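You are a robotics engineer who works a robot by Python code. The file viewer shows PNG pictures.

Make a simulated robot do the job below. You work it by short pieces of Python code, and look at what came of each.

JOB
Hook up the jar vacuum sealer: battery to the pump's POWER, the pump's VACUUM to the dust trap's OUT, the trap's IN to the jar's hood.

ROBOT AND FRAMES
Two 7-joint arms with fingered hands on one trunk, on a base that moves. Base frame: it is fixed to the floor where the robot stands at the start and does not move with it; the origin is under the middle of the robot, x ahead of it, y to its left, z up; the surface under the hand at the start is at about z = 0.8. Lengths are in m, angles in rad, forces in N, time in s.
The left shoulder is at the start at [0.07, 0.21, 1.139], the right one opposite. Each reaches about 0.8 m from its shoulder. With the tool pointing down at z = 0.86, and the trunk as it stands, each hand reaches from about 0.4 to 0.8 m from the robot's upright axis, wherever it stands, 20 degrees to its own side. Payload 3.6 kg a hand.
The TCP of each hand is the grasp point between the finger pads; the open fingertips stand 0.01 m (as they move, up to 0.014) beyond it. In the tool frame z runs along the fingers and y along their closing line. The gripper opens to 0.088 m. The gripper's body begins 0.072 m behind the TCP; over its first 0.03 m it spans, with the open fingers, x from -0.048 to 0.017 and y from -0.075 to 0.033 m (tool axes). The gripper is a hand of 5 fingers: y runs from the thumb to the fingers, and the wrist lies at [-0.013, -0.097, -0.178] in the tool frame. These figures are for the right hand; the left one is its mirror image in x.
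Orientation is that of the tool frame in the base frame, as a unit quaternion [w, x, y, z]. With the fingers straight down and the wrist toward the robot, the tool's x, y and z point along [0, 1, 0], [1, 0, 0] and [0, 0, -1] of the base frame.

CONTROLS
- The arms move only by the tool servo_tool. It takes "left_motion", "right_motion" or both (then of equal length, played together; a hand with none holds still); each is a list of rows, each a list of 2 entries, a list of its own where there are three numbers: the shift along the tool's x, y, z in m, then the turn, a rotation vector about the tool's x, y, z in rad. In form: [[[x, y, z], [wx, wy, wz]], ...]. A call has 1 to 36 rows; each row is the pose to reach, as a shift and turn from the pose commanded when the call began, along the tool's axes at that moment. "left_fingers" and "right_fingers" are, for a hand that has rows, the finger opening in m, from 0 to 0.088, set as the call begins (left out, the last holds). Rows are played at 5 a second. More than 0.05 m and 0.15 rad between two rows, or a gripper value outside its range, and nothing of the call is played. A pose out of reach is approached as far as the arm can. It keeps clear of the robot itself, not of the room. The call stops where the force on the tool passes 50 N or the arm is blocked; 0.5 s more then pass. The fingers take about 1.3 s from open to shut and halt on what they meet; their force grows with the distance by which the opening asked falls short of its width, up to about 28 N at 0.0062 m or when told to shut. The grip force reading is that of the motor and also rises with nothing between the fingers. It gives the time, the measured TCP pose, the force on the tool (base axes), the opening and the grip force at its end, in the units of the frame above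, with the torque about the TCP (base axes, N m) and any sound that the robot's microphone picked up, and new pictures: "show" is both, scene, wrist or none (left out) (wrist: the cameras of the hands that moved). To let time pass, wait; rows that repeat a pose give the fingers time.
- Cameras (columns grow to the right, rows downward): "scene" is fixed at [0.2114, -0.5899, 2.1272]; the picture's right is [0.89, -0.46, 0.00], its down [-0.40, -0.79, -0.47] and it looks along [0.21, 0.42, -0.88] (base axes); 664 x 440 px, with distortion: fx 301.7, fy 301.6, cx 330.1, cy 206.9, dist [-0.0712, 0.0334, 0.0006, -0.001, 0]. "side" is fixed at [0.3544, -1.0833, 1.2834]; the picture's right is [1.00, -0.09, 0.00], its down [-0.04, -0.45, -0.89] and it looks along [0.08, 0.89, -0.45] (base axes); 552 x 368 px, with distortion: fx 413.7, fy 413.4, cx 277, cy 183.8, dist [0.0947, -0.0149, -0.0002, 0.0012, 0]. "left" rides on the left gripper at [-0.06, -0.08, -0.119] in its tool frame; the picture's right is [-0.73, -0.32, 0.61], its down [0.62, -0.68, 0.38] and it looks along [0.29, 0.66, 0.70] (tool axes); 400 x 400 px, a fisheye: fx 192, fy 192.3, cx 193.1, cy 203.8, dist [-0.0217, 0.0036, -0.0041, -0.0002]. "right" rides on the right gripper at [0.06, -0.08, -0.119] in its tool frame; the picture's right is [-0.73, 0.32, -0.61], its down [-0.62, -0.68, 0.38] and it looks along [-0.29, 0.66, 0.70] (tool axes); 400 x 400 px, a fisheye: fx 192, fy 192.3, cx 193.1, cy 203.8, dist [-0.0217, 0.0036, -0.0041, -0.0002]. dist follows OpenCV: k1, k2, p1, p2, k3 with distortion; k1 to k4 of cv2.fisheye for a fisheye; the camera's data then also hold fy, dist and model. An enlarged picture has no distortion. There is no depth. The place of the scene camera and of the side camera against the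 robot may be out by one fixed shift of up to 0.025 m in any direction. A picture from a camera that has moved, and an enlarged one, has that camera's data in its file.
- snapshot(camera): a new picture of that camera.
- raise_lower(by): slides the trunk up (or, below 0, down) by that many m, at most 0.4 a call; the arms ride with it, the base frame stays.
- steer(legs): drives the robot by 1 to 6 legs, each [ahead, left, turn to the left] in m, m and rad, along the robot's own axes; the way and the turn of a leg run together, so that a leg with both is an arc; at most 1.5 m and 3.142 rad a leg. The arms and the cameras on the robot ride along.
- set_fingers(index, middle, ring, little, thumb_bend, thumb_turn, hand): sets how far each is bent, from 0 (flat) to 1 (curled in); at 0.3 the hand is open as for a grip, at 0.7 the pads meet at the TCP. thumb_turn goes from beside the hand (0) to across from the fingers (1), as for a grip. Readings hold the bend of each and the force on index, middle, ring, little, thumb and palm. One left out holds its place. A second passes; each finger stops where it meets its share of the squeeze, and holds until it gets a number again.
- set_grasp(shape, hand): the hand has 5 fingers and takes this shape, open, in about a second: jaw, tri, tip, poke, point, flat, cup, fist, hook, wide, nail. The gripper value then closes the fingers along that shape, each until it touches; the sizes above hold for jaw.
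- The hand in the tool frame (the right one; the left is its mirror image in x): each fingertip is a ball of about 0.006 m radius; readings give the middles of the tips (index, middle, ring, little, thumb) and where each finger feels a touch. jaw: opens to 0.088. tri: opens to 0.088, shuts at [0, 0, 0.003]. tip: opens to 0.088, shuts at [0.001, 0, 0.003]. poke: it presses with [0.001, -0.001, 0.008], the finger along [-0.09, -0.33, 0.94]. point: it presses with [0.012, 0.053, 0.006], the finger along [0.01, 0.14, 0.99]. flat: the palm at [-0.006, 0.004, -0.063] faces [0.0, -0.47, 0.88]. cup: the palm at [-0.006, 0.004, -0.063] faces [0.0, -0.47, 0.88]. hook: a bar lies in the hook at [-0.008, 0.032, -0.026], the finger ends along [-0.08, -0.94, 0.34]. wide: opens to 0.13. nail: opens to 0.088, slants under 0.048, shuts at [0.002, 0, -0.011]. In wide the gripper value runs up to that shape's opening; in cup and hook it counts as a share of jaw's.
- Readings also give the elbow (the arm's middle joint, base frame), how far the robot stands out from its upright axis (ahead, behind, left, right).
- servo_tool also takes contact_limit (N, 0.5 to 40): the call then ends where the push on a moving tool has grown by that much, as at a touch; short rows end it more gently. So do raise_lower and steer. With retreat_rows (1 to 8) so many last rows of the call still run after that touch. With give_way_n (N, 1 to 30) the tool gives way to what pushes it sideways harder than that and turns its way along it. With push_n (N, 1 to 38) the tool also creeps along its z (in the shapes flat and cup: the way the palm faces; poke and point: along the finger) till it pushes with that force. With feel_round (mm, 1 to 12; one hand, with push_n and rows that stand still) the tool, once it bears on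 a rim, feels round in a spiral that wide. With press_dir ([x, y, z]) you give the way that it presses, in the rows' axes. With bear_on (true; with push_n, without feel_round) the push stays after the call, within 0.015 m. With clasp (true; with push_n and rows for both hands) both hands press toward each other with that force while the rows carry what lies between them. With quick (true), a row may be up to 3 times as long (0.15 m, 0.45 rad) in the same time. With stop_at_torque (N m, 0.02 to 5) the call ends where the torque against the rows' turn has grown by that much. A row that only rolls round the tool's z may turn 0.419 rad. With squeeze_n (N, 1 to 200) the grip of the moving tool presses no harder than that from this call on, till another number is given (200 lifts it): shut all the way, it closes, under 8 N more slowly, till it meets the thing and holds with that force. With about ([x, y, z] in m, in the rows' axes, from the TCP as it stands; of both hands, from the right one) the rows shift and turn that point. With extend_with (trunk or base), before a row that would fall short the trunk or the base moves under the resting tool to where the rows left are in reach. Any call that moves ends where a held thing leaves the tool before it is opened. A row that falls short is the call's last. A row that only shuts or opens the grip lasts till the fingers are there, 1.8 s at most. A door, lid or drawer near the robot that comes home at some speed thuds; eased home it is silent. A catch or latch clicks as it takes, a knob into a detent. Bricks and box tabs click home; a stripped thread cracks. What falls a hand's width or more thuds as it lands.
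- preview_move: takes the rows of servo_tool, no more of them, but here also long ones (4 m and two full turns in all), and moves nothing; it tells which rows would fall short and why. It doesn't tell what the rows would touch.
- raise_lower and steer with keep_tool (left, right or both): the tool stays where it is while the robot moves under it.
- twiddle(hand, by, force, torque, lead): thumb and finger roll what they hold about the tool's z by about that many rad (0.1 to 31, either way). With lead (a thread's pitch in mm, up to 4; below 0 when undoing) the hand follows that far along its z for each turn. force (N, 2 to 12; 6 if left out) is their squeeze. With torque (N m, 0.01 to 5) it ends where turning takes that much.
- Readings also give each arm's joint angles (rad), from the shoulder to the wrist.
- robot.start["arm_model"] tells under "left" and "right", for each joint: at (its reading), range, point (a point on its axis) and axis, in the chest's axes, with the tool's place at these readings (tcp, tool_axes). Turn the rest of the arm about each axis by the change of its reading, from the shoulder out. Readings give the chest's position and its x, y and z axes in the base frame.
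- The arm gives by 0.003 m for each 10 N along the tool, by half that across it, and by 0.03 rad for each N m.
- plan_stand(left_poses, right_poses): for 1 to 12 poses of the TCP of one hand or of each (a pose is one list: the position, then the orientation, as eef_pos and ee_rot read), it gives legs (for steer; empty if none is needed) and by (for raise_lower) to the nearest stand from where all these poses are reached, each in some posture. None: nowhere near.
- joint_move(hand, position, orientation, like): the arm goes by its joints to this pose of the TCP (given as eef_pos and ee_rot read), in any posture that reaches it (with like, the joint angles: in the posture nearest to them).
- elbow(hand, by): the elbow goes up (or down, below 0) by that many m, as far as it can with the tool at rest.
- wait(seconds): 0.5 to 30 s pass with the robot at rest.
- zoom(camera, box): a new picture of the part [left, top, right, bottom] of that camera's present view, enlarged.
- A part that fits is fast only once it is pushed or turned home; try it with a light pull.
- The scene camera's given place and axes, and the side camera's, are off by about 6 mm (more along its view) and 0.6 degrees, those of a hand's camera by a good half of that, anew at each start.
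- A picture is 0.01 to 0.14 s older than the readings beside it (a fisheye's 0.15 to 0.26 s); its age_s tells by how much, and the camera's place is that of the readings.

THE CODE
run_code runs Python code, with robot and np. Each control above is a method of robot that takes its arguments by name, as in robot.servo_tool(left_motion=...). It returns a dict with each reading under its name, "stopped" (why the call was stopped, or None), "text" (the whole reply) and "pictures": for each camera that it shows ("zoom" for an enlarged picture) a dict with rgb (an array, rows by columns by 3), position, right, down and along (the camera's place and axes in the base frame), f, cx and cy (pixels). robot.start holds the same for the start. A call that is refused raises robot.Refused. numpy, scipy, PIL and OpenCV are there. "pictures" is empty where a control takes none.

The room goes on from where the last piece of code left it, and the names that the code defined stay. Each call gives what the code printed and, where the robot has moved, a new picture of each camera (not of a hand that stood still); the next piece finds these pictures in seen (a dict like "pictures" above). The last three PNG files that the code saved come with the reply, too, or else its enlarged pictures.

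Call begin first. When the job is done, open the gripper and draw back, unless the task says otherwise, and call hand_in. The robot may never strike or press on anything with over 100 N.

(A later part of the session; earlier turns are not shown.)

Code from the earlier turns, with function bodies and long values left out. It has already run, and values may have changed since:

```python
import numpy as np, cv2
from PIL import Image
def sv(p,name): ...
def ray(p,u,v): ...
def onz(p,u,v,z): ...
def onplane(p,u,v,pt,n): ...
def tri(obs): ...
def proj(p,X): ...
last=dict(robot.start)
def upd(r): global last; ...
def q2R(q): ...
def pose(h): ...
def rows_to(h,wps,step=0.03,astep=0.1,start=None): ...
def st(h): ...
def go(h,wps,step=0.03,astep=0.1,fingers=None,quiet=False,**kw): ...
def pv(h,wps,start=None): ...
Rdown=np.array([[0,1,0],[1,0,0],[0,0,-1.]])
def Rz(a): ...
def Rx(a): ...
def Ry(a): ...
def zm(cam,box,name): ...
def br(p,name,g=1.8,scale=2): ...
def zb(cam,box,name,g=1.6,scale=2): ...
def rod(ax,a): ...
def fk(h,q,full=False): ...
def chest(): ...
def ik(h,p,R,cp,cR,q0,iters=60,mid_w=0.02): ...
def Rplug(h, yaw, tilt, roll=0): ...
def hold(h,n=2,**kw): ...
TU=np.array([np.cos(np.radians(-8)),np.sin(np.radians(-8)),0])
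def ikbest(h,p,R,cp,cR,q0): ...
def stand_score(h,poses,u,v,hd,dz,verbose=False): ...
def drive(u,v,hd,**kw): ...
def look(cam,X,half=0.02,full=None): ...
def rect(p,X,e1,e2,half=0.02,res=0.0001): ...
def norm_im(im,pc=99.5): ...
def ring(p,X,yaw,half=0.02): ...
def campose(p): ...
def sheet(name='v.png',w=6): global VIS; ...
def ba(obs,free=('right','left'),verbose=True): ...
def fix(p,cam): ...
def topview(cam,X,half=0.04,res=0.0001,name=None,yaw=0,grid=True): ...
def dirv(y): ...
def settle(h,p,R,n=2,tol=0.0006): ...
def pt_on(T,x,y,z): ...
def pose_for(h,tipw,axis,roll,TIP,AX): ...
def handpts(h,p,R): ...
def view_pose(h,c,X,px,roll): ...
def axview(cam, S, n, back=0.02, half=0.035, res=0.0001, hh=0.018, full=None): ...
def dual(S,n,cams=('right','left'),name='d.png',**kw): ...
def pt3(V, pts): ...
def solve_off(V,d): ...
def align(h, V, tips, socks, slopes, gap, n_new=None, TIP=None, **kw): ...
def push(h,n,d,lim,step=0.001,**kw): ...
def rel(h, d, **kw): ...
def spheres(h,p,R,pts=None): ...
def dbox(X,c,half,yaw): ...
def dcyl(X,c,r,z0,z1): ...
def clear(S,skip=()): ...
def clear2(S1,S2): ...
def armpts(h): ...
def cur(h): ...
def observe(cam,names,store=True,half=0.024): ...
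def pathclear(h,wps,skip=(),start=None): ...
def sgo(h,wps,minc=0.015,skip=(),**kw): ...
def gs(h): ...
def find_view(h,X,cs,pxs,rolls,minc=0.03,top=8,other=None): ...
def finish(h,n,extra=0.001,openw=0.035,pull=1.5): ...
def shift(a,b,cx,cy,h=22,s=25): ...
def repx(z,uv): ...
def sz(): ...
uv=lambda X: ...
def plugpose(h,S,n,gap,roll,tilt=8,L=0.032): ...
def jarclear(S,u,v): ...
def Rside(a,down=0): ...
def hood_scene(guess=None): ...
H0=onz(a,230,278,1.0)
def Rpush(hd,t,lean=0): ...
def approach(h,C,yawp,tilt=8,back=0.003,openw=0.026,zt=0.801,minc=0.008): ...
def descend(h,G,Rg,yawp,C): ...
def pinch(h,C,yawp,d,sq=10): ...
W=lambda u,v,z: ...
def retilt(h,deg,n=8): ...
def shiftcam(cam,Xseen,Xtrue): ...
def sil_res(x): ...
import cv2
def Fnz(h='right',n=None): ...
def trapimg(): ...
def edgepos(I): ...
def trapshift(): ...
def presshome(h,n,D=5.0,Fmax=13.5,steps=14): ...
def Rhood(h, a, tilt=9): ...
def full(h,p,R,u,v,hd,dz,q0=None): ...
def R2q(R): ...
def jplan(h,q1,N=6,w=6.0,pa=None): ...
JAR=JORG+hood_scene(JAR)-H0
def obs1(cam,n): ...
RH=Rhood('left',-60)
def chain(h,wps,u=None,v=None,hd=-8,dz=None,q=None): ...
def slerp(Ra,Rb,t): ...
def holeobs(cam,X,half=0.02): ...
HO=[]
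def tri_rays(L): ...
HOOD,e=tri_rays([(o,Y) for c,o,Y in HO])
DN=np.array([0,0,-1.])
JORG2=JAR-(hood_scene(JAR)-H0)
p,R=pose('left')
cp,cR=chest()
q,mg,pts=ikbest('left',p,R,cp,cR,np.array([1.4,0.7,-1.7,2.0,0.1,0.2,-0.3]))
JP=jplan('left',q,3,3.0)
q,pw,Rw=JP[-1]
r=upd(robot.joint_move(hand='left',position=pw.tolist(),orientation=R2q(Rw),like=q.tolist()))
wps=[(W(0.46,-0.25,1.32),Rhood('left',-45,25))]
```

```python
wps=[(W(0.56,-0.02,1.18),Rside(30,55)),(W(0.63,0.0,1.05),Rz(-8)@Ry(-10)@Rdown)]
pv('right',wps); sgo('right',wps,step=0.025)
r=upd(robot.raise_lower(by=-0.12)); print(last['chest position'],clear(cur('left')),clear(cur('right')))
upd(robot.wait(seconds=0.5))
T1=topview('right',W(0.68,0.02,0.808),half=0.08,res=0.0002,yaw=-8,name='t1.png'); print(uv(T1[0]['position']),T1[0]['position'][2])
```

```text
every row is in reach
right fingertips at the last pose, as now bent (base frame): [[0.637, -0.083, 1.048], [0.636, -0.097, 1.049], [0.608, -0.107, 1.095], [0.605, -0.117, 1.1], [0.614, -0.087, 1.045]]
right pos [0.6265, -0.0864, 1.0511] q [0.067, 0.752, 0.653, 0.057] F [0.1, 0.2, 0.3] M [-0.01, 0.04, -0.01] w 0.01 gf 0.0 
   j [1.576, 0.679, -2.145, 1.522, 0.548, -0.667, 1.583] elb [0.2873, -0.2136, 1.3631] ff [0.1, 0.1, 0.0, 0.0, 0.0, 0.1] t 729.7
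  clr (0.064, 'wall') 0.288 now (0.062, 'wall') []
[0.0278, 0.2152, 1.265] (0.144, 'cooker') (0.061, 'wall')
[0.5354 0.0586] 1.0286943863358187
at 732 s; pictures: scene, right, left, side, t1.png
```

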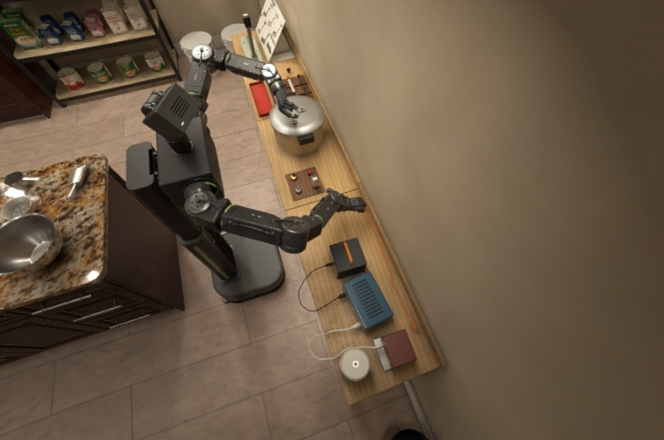

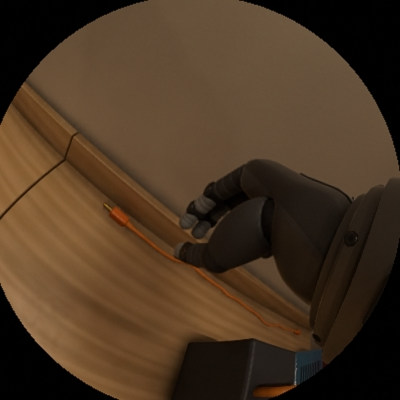

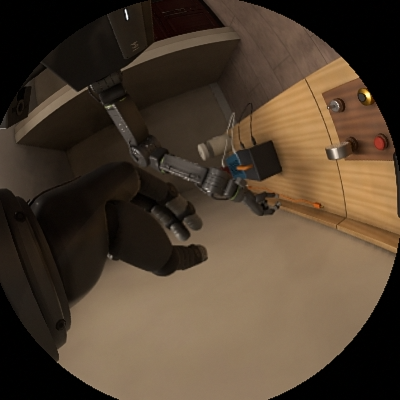

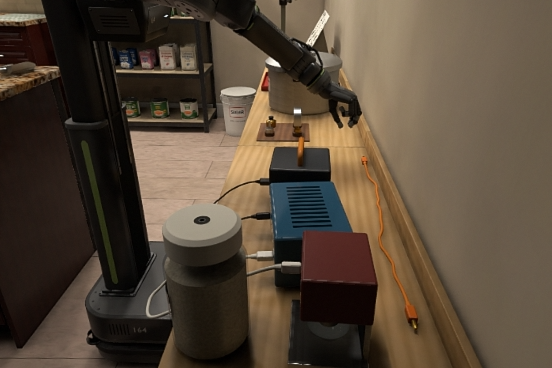

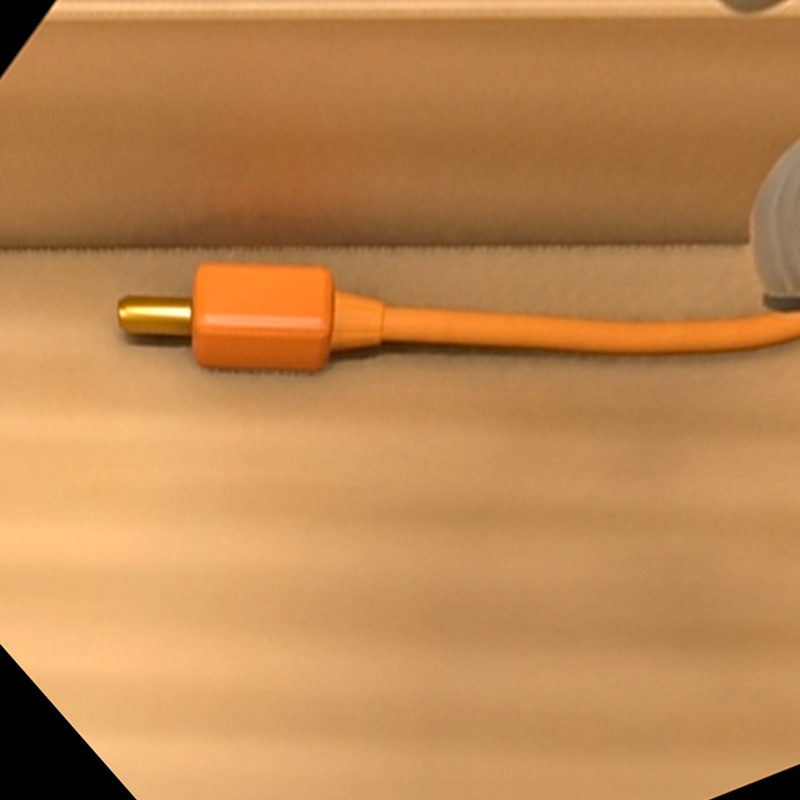

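```python
upd(robot.set_grasp(shape='point',hand='right')); print(last['right_fingertips'],last['right_bend'])
def tips(h):
    return np.array(last[h+'_fingertips'],float)
p,R=pose('right'); tp=tips('right'); print((tp-p)@R)
TI=(tp[0]-p)@R if np.abs(tp).max()>0.3 else tp[0]
Rn=Rz(-8)@Ry(-14)@Rdown
PN=W(0.7075,0.020,0.8085)
def tipto(X,R=None): 
    R=Rn if R is None else R
    return (np.array(X)-R@TI,R)
print(TI,uv(tipto(PN)[0]))
pv('right',[tipto(PN-0.012*TU+[0,0,0.06]),tipto(PN),tipto(PN-0.08*TU)])
go('right',[tipto(PN-0.02*TU+[0,0,0.07]),tipto(PN-0.003*TU+[0,0,0.018])],step=0.008,contact_limit=3)
settle('right',*tipto(PN-0.003*TU+[0,0,0.018])); upd(robot.wait(seconds=0.5))
p,R=pose('right'); print('tip',uv(p+R@TI),(p+R@TI)[2])
br(look('side',PN+[0,0,0.02],0.05),'z1.png',1.3,1.6)
br(look('right',PN+[0,0,0.01],0.05),'z2.png',1.3,1.6)
```

```text
[[0.0121, 0.0537, -0.0012], [-0.0094, -0.0067, -0.0441], [-0.0214, -0.0079, -0.049], [-0.0325, -0.0096, -0.0503], [0.0168, 0.0286, -0.0231]] [0.28, 0.97, 0.97, 0.95, 0.99, 0.58]
[[ 0.0542 -0.7797  0.8067]
 [-0.0086 -0.7999  0.8468]
 [-0.0115 -0.8123  0.8496]
 [-0.0147 -0.8231  0.849 ]
 [ 0.03   -0.7755  0.8298]]
[ 0.0121  0.0537 -0.0012] [0.6557 0.0079]
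every row is in reach
right fingertips at the last pose, as now bent (base frame): [[0.626, -0.069, 0.808], [0.554, -0.079, 0.835], [0.55, -0.092, 0.839], [0.546, -0.103, 0.841], [0.596, -0.061, 0.822]]
right pos [0.6491, -0.0836, 0.812] q [0.091, 0.748, 0.653, 0.077] F [0.3, 0.7, 0.7] M [0.0, -0.02, 0.0] w 0.0807 gf 0.1 
   j [1.197, 0.494, -2.009, 1.07, 0.171, -0.499, 1.794] elb [0.3009, -0.1634, 1.1507] ff [0.1, 0.0, 0.0, 0.0, 0.0, 0.1] t 739.8
tip [0.7051 0.0202] 0.8261265406387163
at 742 s; pictures: scene, right, side, z1.png, z2.png
```

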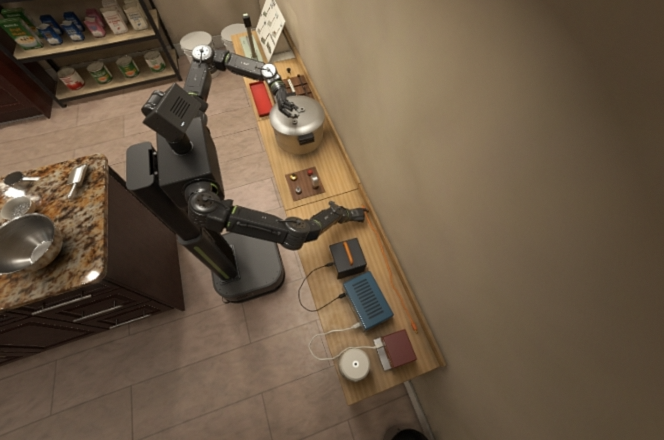

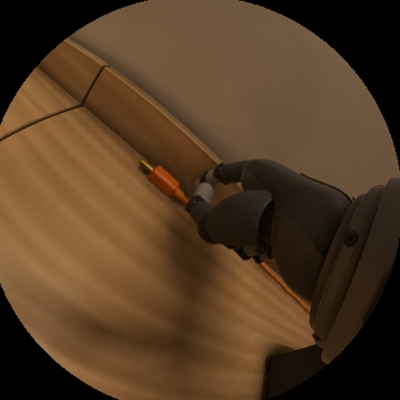

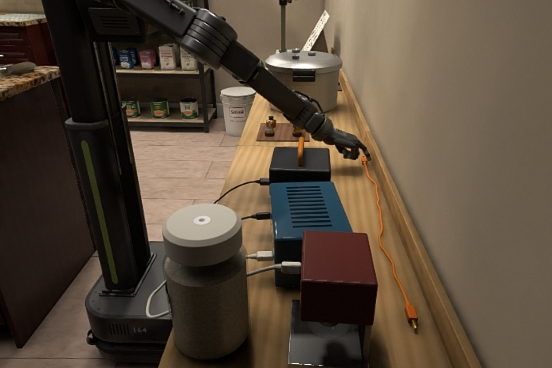

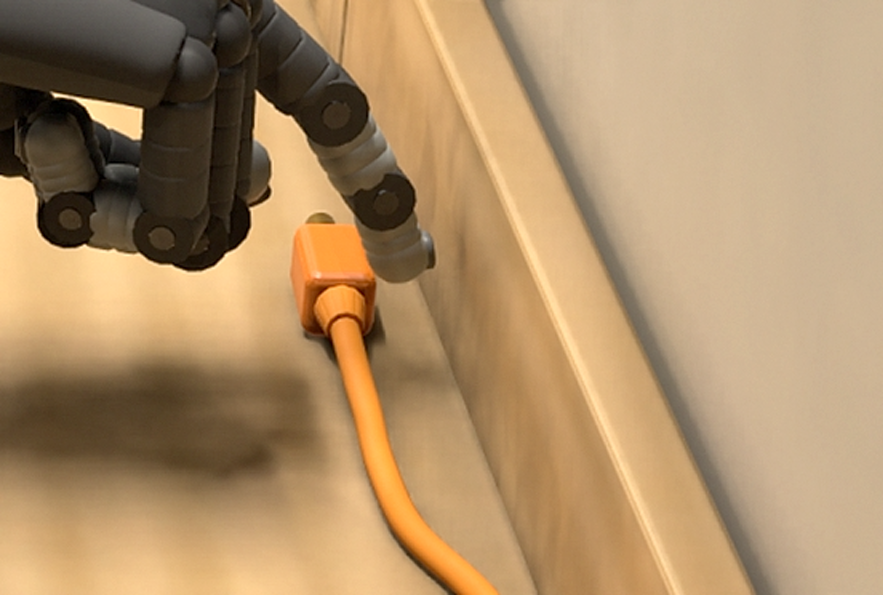

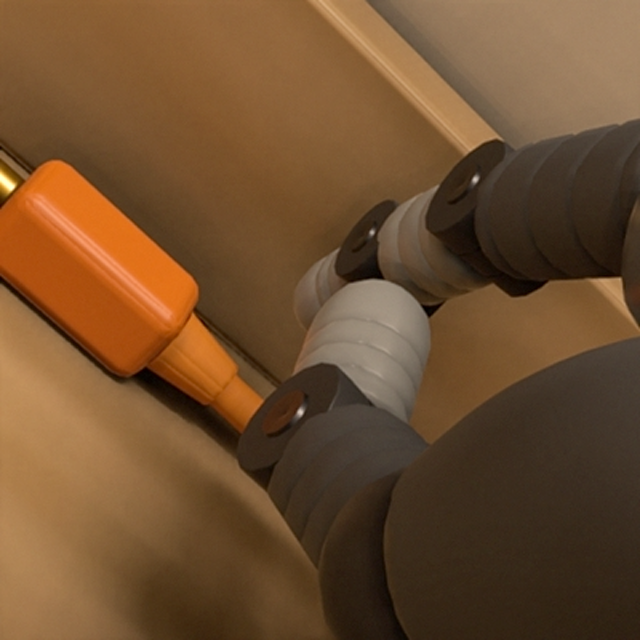

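```python
Rn=Rz(-8)@Ry(-8)@Rdown
go('right',tipto(W(0.7062,0.021,0.822)),step=0.003,astep=0.03,contact_limit=2,quiet=True)
go('right',tipto(W(0.7065,0.021,0.8085)),step=0.0015,contact_limit=2); upd(robot.wait(seconds=0.5))
br(look('side',PN+[0,0,0.01],0.05),'z1.png',1.3,1.6)
p,R=pose('right'); print('tip',uv(p+R@TI),(p+R@TI)[2])
go('right',tipto(W(0.675,0.021,0.8085)),step=0.003,contact_limit=2.5); upd(robot.wait(seconds=0.5))
br(look('side',PN-0.025*TU+[0,0,0.01],0.06),'z2.png',1.3,1.6)
```

```text
right pos [0.6469, -0.0819, 0.8017] q [0.053, 0.754, 0.654, 0.045] F [0.5, 0.2, -0.4] M [0.01, 0.0, 0.0] w 0.0807 gf 0.0 
   j [1.258, 0.422, -2.145, 0.988, 0.45, -0.426, 1.679] elb [0.3136, -0.1487, 1.1564] ff [0.0, 0.1, 0.0, 0.0, 0.1, 0.0] t 746.2
tip [0.7049 0.0209] 0.8101154798984282
right pos [0.6179, -0.0775, 0.7973] q [0.054, 0.751, 0.657, 0.045] F [0.9, 1.0, 0.7] M [0.02, 0.01, -0.01] w 0.0002 gf 0.0 
   j [1.241, 0.518, -2.089, 1.168, 0.314, -0.524, 1.737] elb [0.2976, -0.1696, 1.1587] ff [0.2, 0.0, 0.0, 0.0, 0.0, 0.0] t 749.3
at 750 s; pictures: scene, right, side, z1.png, z2.png
```

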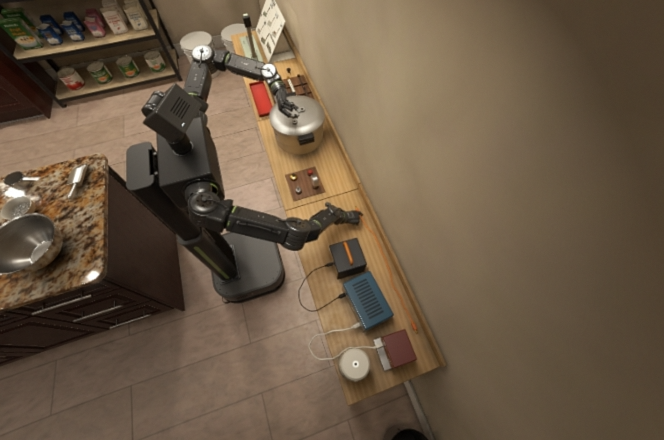

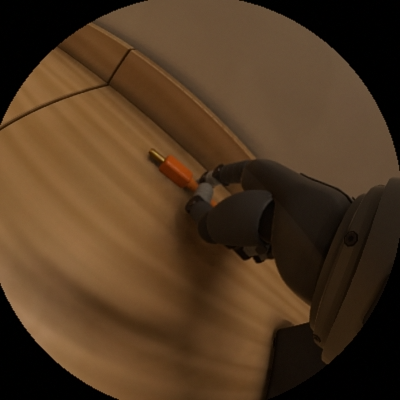

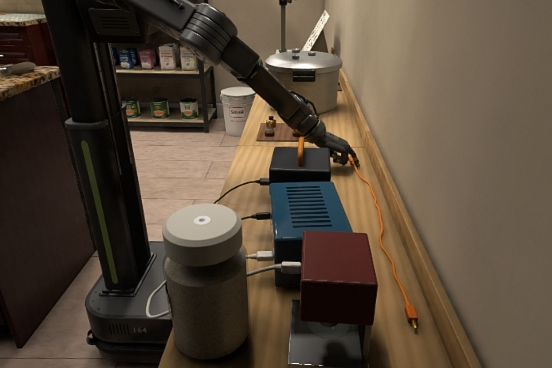

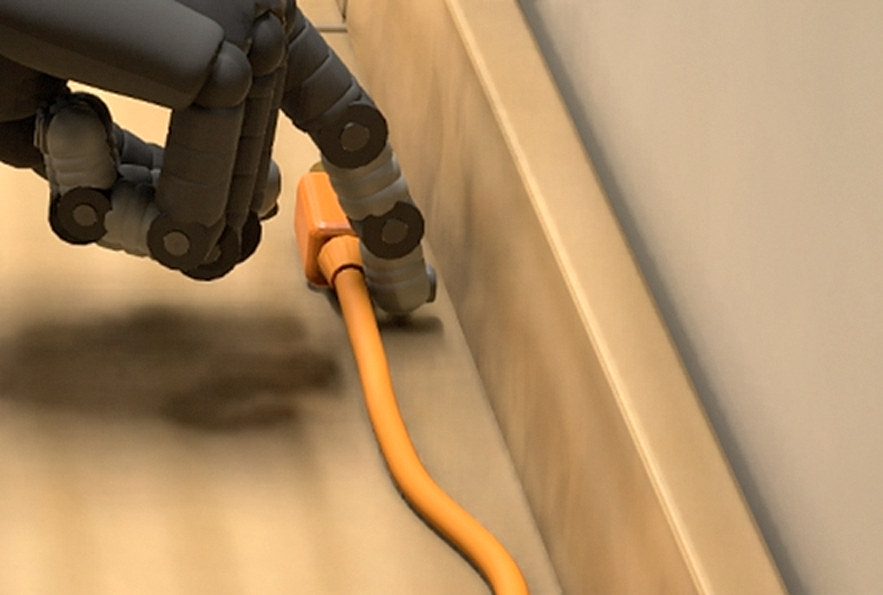

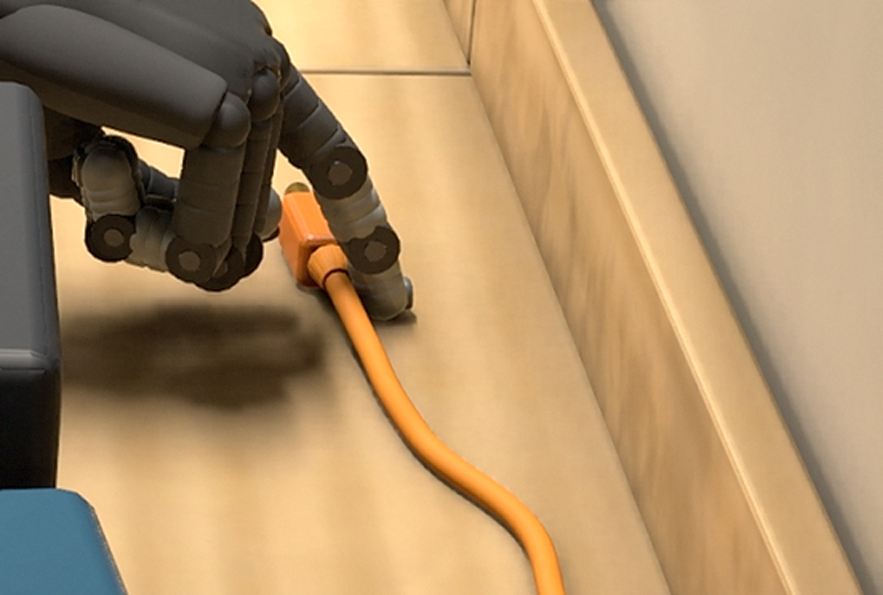

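```python
go('right',[tipto(W(0.668,0.010,0.8088)),tipto(W(0.645,0.008,0.8088))],step=0.003,contact_limit=2.5,quiet=True)
go('right',[tipto(W(0.650,0.008,0.8095)),tipto(W(0.652,0.008,0.84))],step=0.005,contact_limit=2.5,quiet=True)
sgo('right',(W(0.625,0.03,0.885),Rplug('right',82,9)),step=0.015,skip=('table',))
upd(robot.set_grasp(shape='tri',hand='right')); hold('right',6,fingers=0.026,squeeze_n=200); upd(robot.wait(seconds=0.5))
T1=topview('right',W(0.64,0.04,0.808),half=0.04,yaw=-8,name='t1.png'); gs('right')
```

```text
right pos [0.6232, -0.0562, 0.8859] q [-0.052, 0.752, 0.654, 0.059] F [0.6, -0.2, -0.3] M [0.02, 0.0, 0.01] w 0.0002 gf 0.0 
   j [1.499, 0.593, -2.142, 1.339, 0.927, -0.476, 1.358] elb [0.3034, -0.1924, 1.2232] ff [0.0, 0.0, 0.0, 0.1, 0.0, 0.0] t 756.9
  clr (0.064, 'wall') 0.318 now (0.064, 'wall') []
  w 0.0267 gf 0.0 ff [0.0, 0.0, 0.0, 0.0, 0.0, 0.0] 
  tips [[0.007, 0.0182, 0.0031], [-0.0066, 0.0192, 0.0026], [-0.0002, -0.0197, 0.0015]] 
  touch [[0.0123, 0.0514, 0.0051], None, None, None, None]
at 761 s; pictures: scene, right, side, t1.png
```

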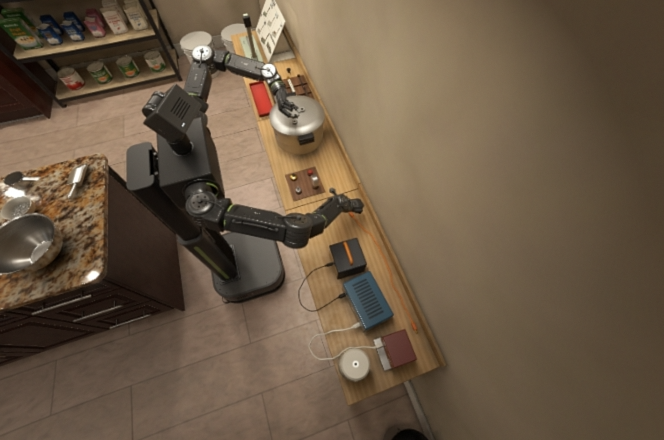

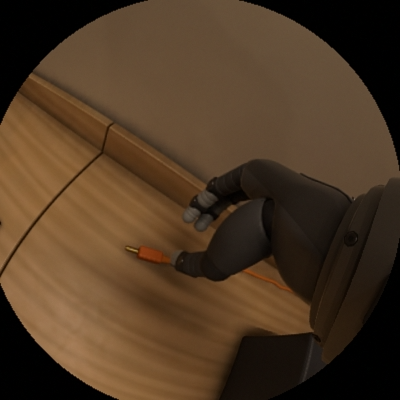

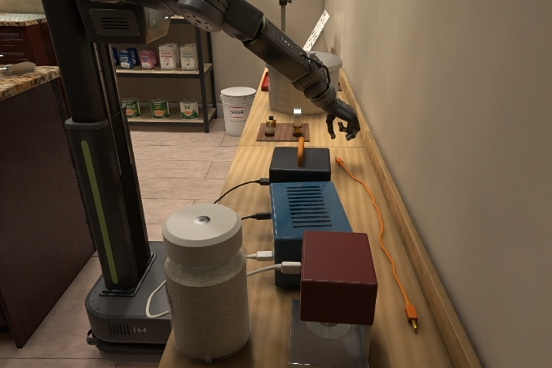

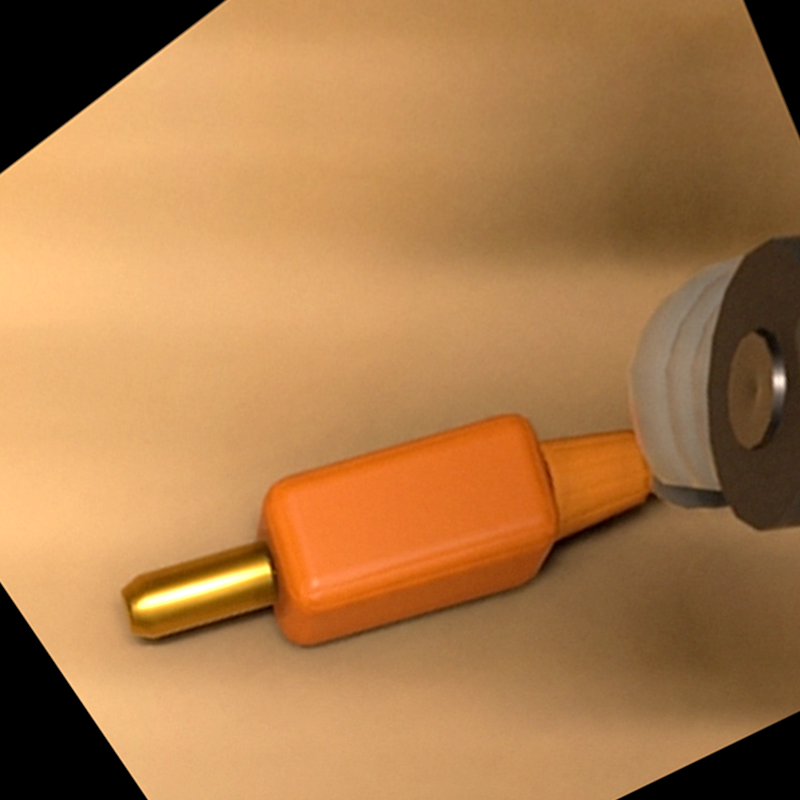

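```python
C=T1[1](408,530); yawp=98.4; print(uv(C))
def Rup(yaw,tilt): return Rplug('right',yaw,tilt)
lift=[(W(0.615,0.07,0.90),Rup(95,12)),(W(0.60,0.10,1.05),Rup(90,30)),(W(0.58,0.13,1.25),Rup(85,60))]
chain('right',[(C,Rup(yawp,9))]+lift); pv('right',[(C,Rup(yawp,9))]+lift)
G,Rg,T2=approach('right',C,yawp,tilt=9)
```

```text
[0.627  0.0392]
   [0.63 0.04] 0.81 mg 0.13 [ 1.39  0.37 -2.43  0.96 -0.59  0.09  2.87] elb [ 0.35 -0.09] 1.19 (-0.003, 'table')
   [0.62 0.07] 0.9 mg 0.85 [ 1.27  0.65 -1.71  1.34  1.13 -0.56  0.75] elb [ 0.31 -0.16] 1.18 (0.072, 'wall')
   [0.6 0.1] 1.05 mg 0.83 [ 1.55  0.8  -1.74  1.6   1.47 -0.58  0.88] elb [ 0.3 -0.2] 1.25 (0.087, 'wall')
   [0.58 0.13] 1.25 mg 0.79 [ 1.67  0.92 -1.49  1.72  1.84 -0.56  1.03] elb [ 0.27 -0.22] 1.28 (0.108, 'wall')
every row is in reach
right fingertips at the last pose, as now bent (base frame): [[0.612, 0.052, 1.254], [0.613, 0.045, 1.242], [0.583, -0.003, 1.255], [0.582, -0.012, 1.249], [0.574, 0.051, 1.249]]
right pos [0.6273, -0.054, 0.8289] q [-0.06, 0.651, 0.755, 0.052] F [-0.1, 0.3, 0.7] M [-0.03, -0.01, -0.03] w 0.0267 gf 0.1 
   j [1.323, 0.513, -2.086, 1.04, 1.623, -0.251, 0.374] elb [0.3083, -0.1681, 1.1796] ff [0.0, 0.0, 0.1, 0.1, 0.0, 0.1] t 762.4
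  clr (0.036, 'rail') 0.322 now (0.035, 'rail') []
at 764 s; pictures: scene, right, side, t1.png
```

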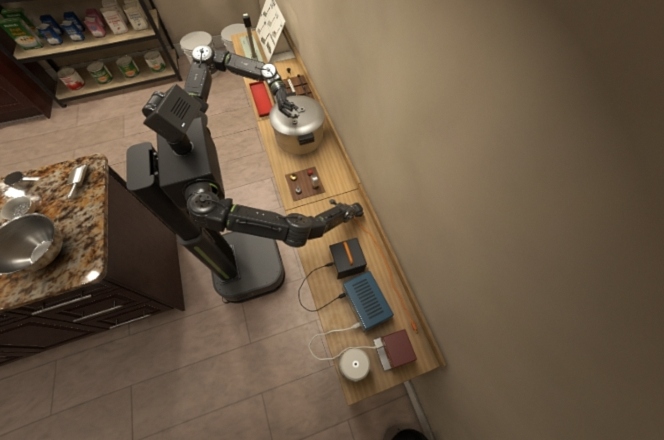

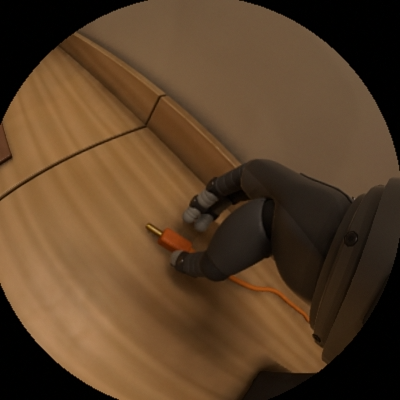

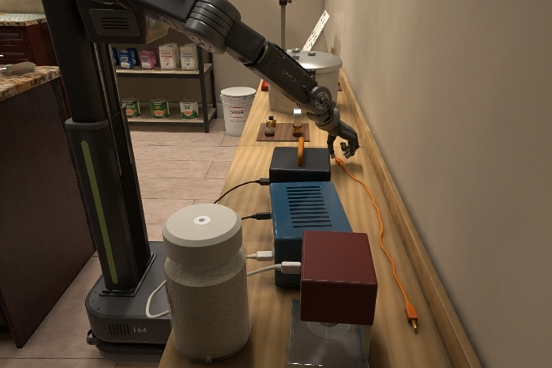

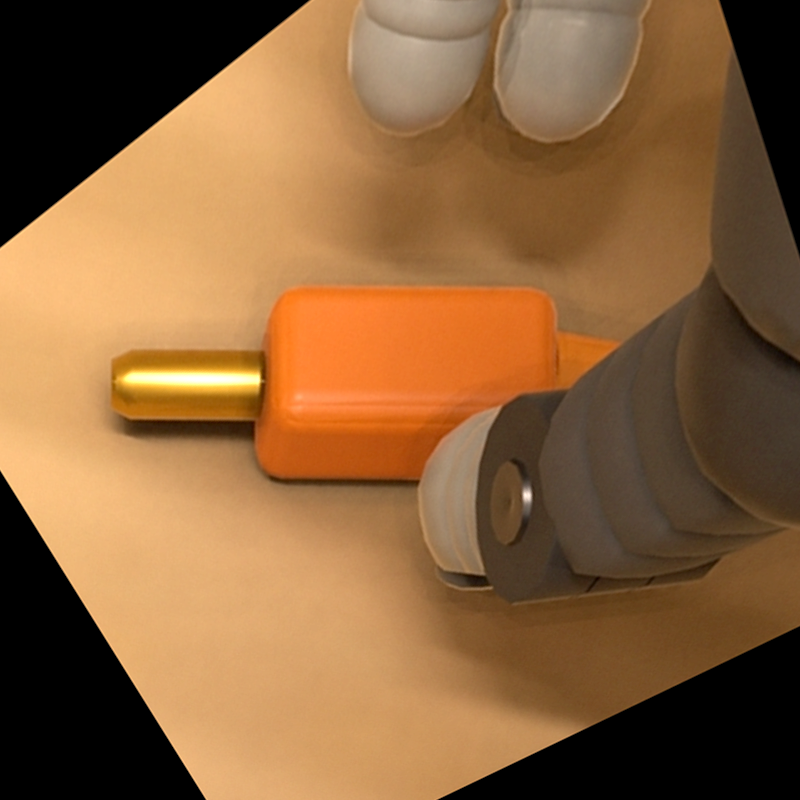

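```python
C=T2[1](402,385); C[2]=0.808; G=np.array([C[0],C[1],0.808])-0.003*dirv(yawp)
T3=descend('right',G,Rg,yawp,C)
br(look('side',C+[0,0,0.01],0.045),'z1.png',1.3,1.6)
```

```text
STOPPED stopped in row 14 (right hand): the force on the tool changed by as much as was asked; the commanded pose now lies on the row's line, as far along as the tool got
right pos [0.6283, -0.0499, 0.8111] q [-0.059, 0.651, 0.755, 0.052] F [0.6, 0.6, 2.4] M [0.0, -0.05, 0.01] w 0.0267 gf 0.1 
   j [1.258, 0.485, -2.03, 0.967, 1.662, -0.251, 0.286] elb [0.306, -0.162, 1.1618] ff [0.0, 2.2, 0.0, 0.0, 0.1, 0.0] t 769.5
  w 0.0267 gf 0.1 ff [0.0, 2.2, 0.0, 0.0, 0.1, 0.0] 
  tips [[0.007, 0.0182, 0.0031], [-0.0066, 0.0192, 0.0026], [-0.0002, -0.0197, 0.0015]] 
  touch [None, [-0.0114, 0.0179, 0.0101], None, None, None]
at 770 s; pictures: scene, right, side, t2.png, z1.png
```

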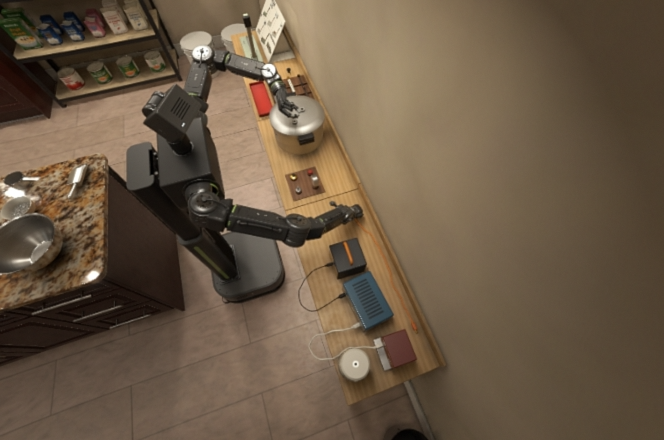

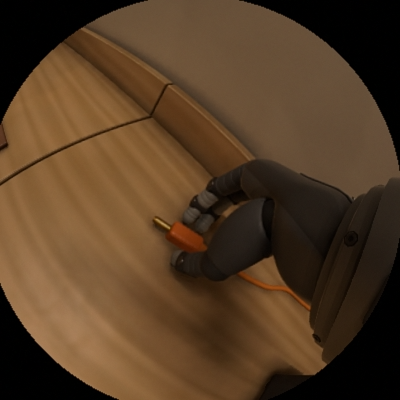

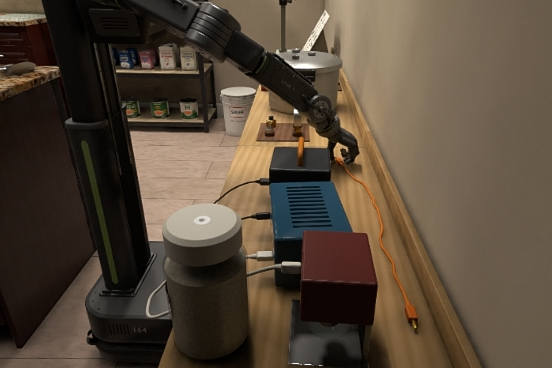

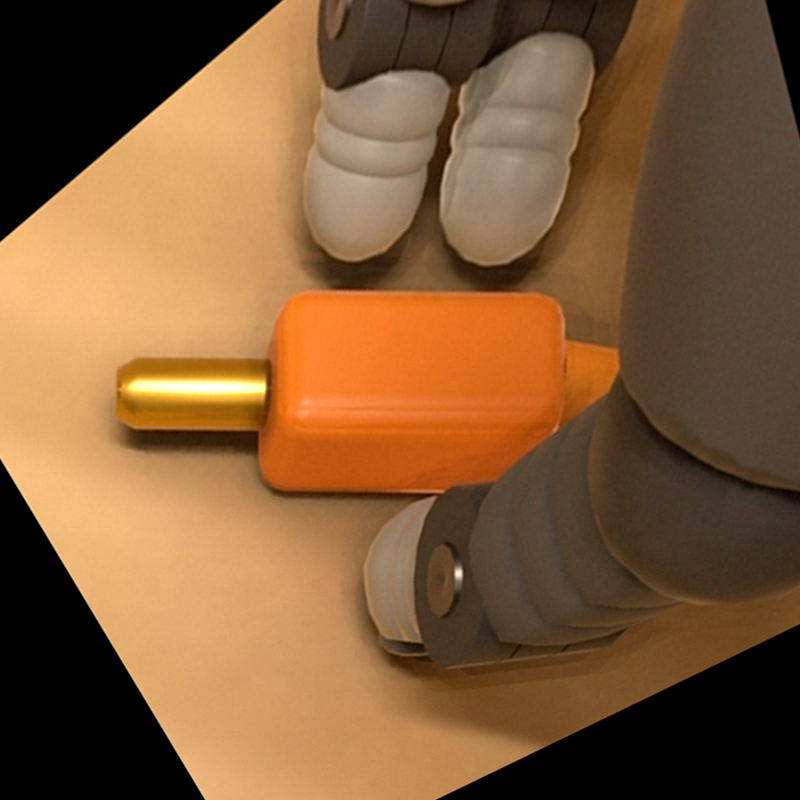

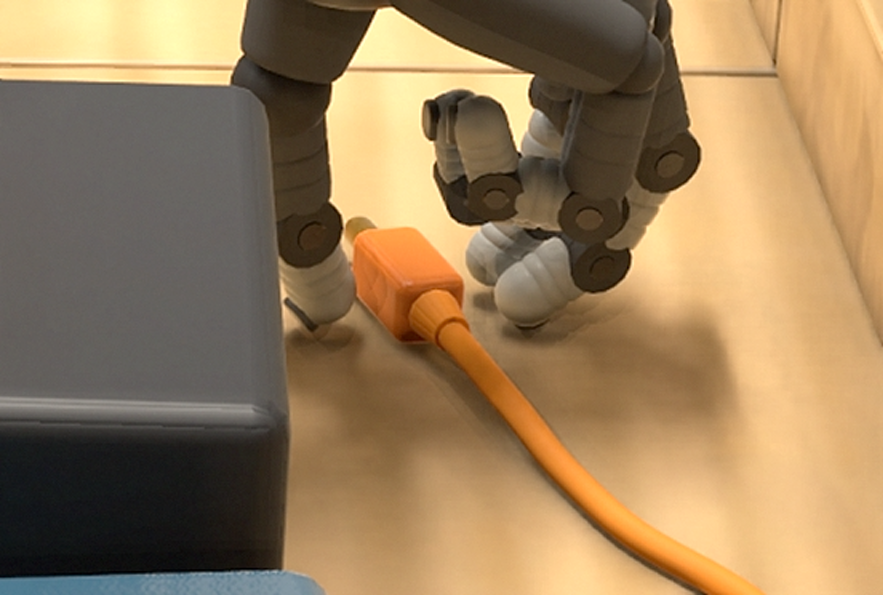

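```python
pg,T5=pinch('right',C,yawp,-0.0003*dirv(yawp)+[0,0,-0.0016])
br(look('side',C+[0,0,0.012],0.045),'z1.png',1.3,1.6)
```

```text
rel moved [ 0.0001 -0.0012  0.0001] F [0.6, 0.5, 4.3] None []
  w 0.0151 gf 10.7 ff [3.1, 6.9, 0.0, 0.0, 7.2, 0.0] 
  tips [[0.0068, 0.0111, 0.0019], [-0.0085, 0.0098, 0.0027], [0.0009, -0.011, 0.0027]] 
  touch [[0.007, 0.0072, 0.0013], [-0.0089, 0.0061, 0.0053], None, None, [-0.0001, -0.0076, 0.0019]]
  at [ 0.6285 -0.0523  0.8096]
rel moved [ 0.0002 -0.0001  0.0061] F [-0.6, 0.0, 0.4] None []
  w 0.0131 gf 6.8 ff [2.0, 3.0, 0.1, 0.1, 5.1, 0.0] 
  tips [[0.0068, 0.0112, 0.0023], [-0.0061, 0.0111, 0.0036], [0.0007, -0.0124, 0.0015]] 
  touch [[0.0071, 0.0069, 0.0032], [-0.0066, 0.0061, 0.0032], None, None, [-0.0002, -0.0061, 0.0027]]
at 777 s; pictures: scene, right, side, t2.png, z1.png
```

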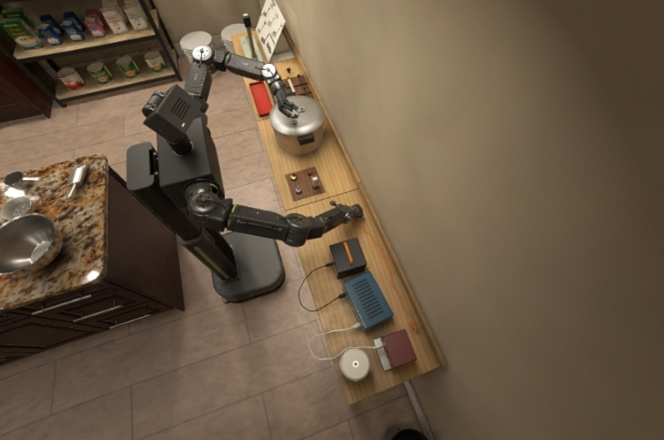

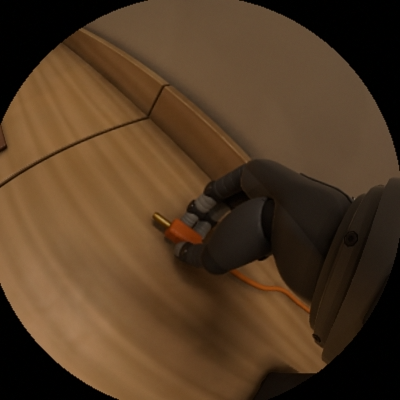

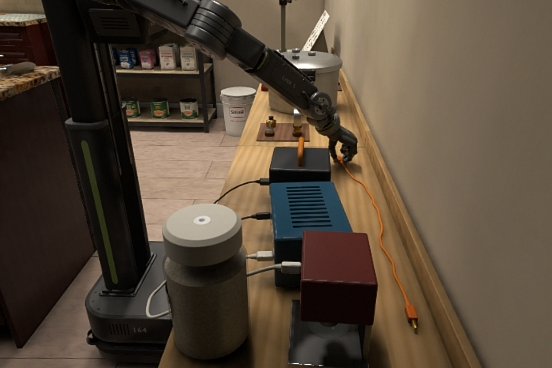

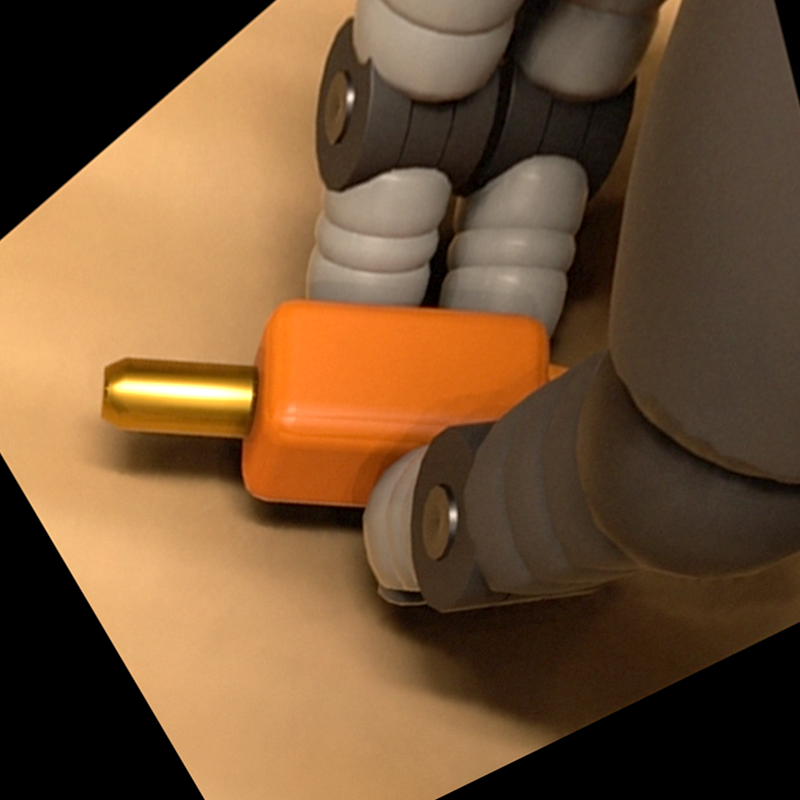

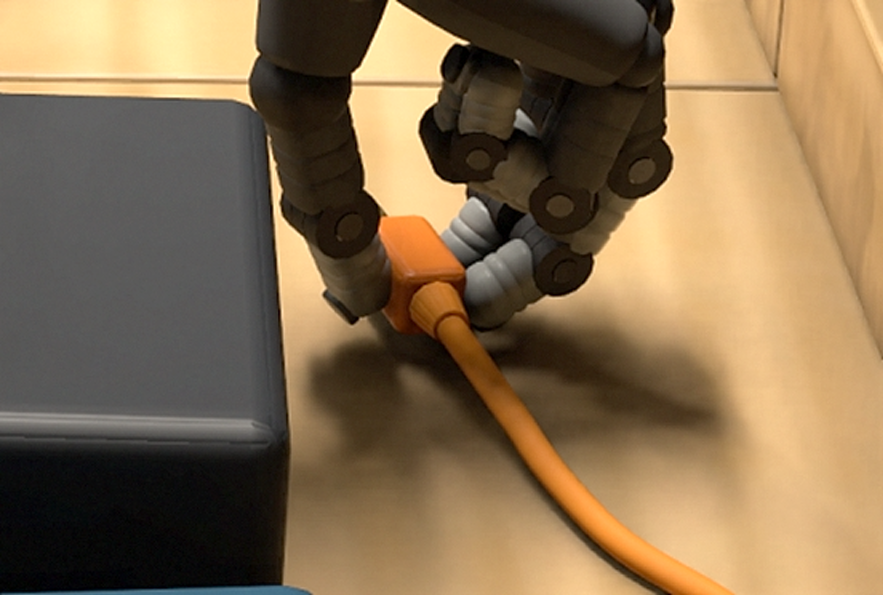

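```python
hold('right',5,fingers=0.004,squeeze_n=10); gs('right')
sgo('right',[(W(0.622,0.055,0.86),Rup(97,11))],step=0.012,skip=('table',),minc=0.012); gs('right')
upd(robot.wait(seconds=0.5)); gs('right')
def inhand(h,name='t2.png'):
    p,R=pose(h); s=1 if h=='right' else -1
    pp=fix(look(h,p+R@np.array([s*0.008,0,0.003]),0.035),h)
    im,f=rect(pp,p+R@np.array([s*0.008,0,0.003]),s*R[:,0],R[:,2],0.035,0.0001); im=norm_im(im,99).copy()
    for k in range(0,700,50): cv2.line(im,(k,318),(k+5,318),(0,255,0),1); cv2.line(im,(270,k),(270,k+5),(0,255,0),1)
    Image.fromarray(im).save(name); return f
f=inhand('right')
br(look('side',pose('right')[0],0.045),'z1.png',1.3,1.6)
```

```text
w 0.013 gf 6.9 ff [2.2, 3.0, 0.0, 0.1, 5.1, 0.0] 
  tips [[0.0068, 0.0112, 0.0023], [-0.0061, 0.0111, 0.0036], [0.0007, -0.0124, 0.0015]] 
  touch [[0.0072, 0.0067, 0.0029], [-0.0066, 0.006, 0.0031], None, None, [0.0, -0.0076, 0.002]]
right pos [0.623, -0.0295, 0.8607] q [-0.071, 0.66, 0.745, 0.063] F [-0.9, 0.4, 0.1] M [-0.03, 0.01, 0.0] w 0.0132 gf 6.8 
   j [1.398, 0.555, -2.075, 1.204, 1.332, -0.309, 0.728] elb [0.304, -0.1807, 1.1983] ff [1.8, 3.2, 0.1, 0.0, 4.9, 0.0] t 779.4
  clr (0.034, 'rail') 0.332 now (0.056, 'rail') []
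  w 0.0132 gf 6.8 ff [1.8, 3.2, 0.1, 0.0, 4.9, 0.0] 
  tips [[0.0069, 0.0113, 0.003], [-0.0061, 0.0111, 0.0036], [0.0008, -0.0118, 0.0026]] 
  touch [[0.0075, 0.0078, 0.0036], [-0.0068, 0.0054, 0.0032], None, None, [0.0, -0.0066, 0.0026]]
  w 0.0132 gf 7.0 ff [1.8, 3.2, 0.0, 0.1, 4.9, 0.1] 
  tips [[0.0069, 0.0113, 0.003], [-0.0061, 0.0111, 0.0036], [0.0008, -0.0118, 0.0026]] 
  touch [[0.0083, 0.0066, 0.0027], [-0.0066, 0.0067, 0.0034], None, None, [0.0001, -0.0066, 0.0024]]
at 780 s; pictures: scene, right, side, t2.png, z1.png
```

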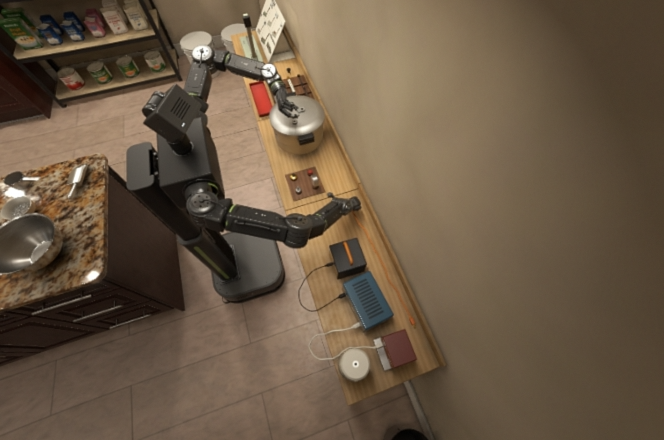

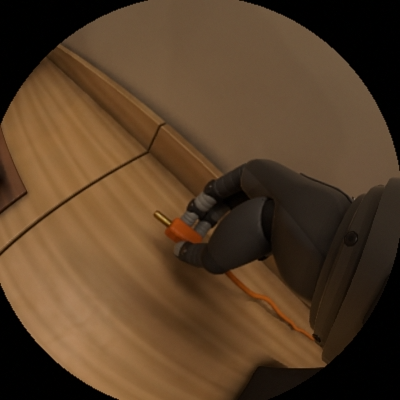

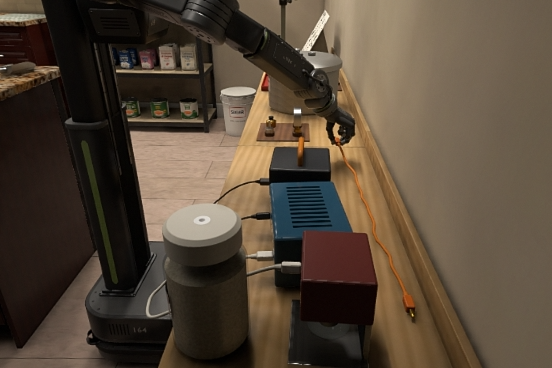

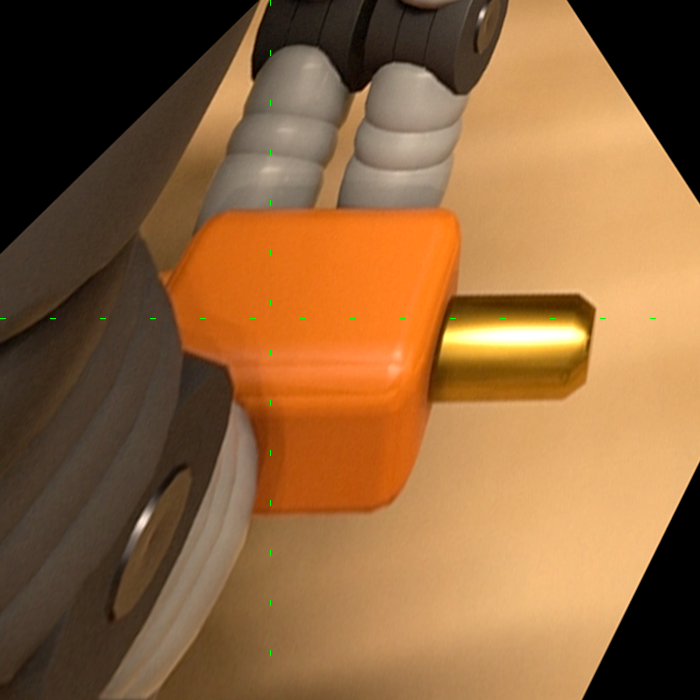

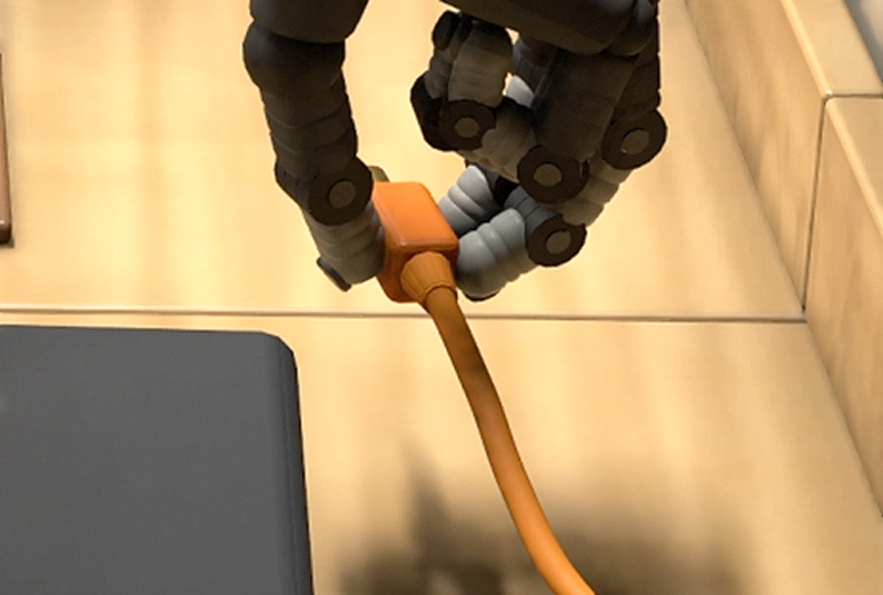

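```python
hold('right',4,fingers=0.003,squeeze_n=12); gs('right')
f=inhand('right')
```

```text
w 0.0124 gf 8.5 ff [2.9, 4.4, 0.0, 0.0, 7.1, 0.0] 
  tips [[0.0069, 0.0113, 0.003], [-0.0076, 0.0103, 0.0015], [0.0016, -0.0113, 0.002]] 
  touch [[0.0066, 0.0083, 0.0031], [-0.0072, 0.0058, 0.0017], None, None, [-0.0001, -0.0076, 0.0022]]
at 781 s; pictures: scene, side, t2.png
```

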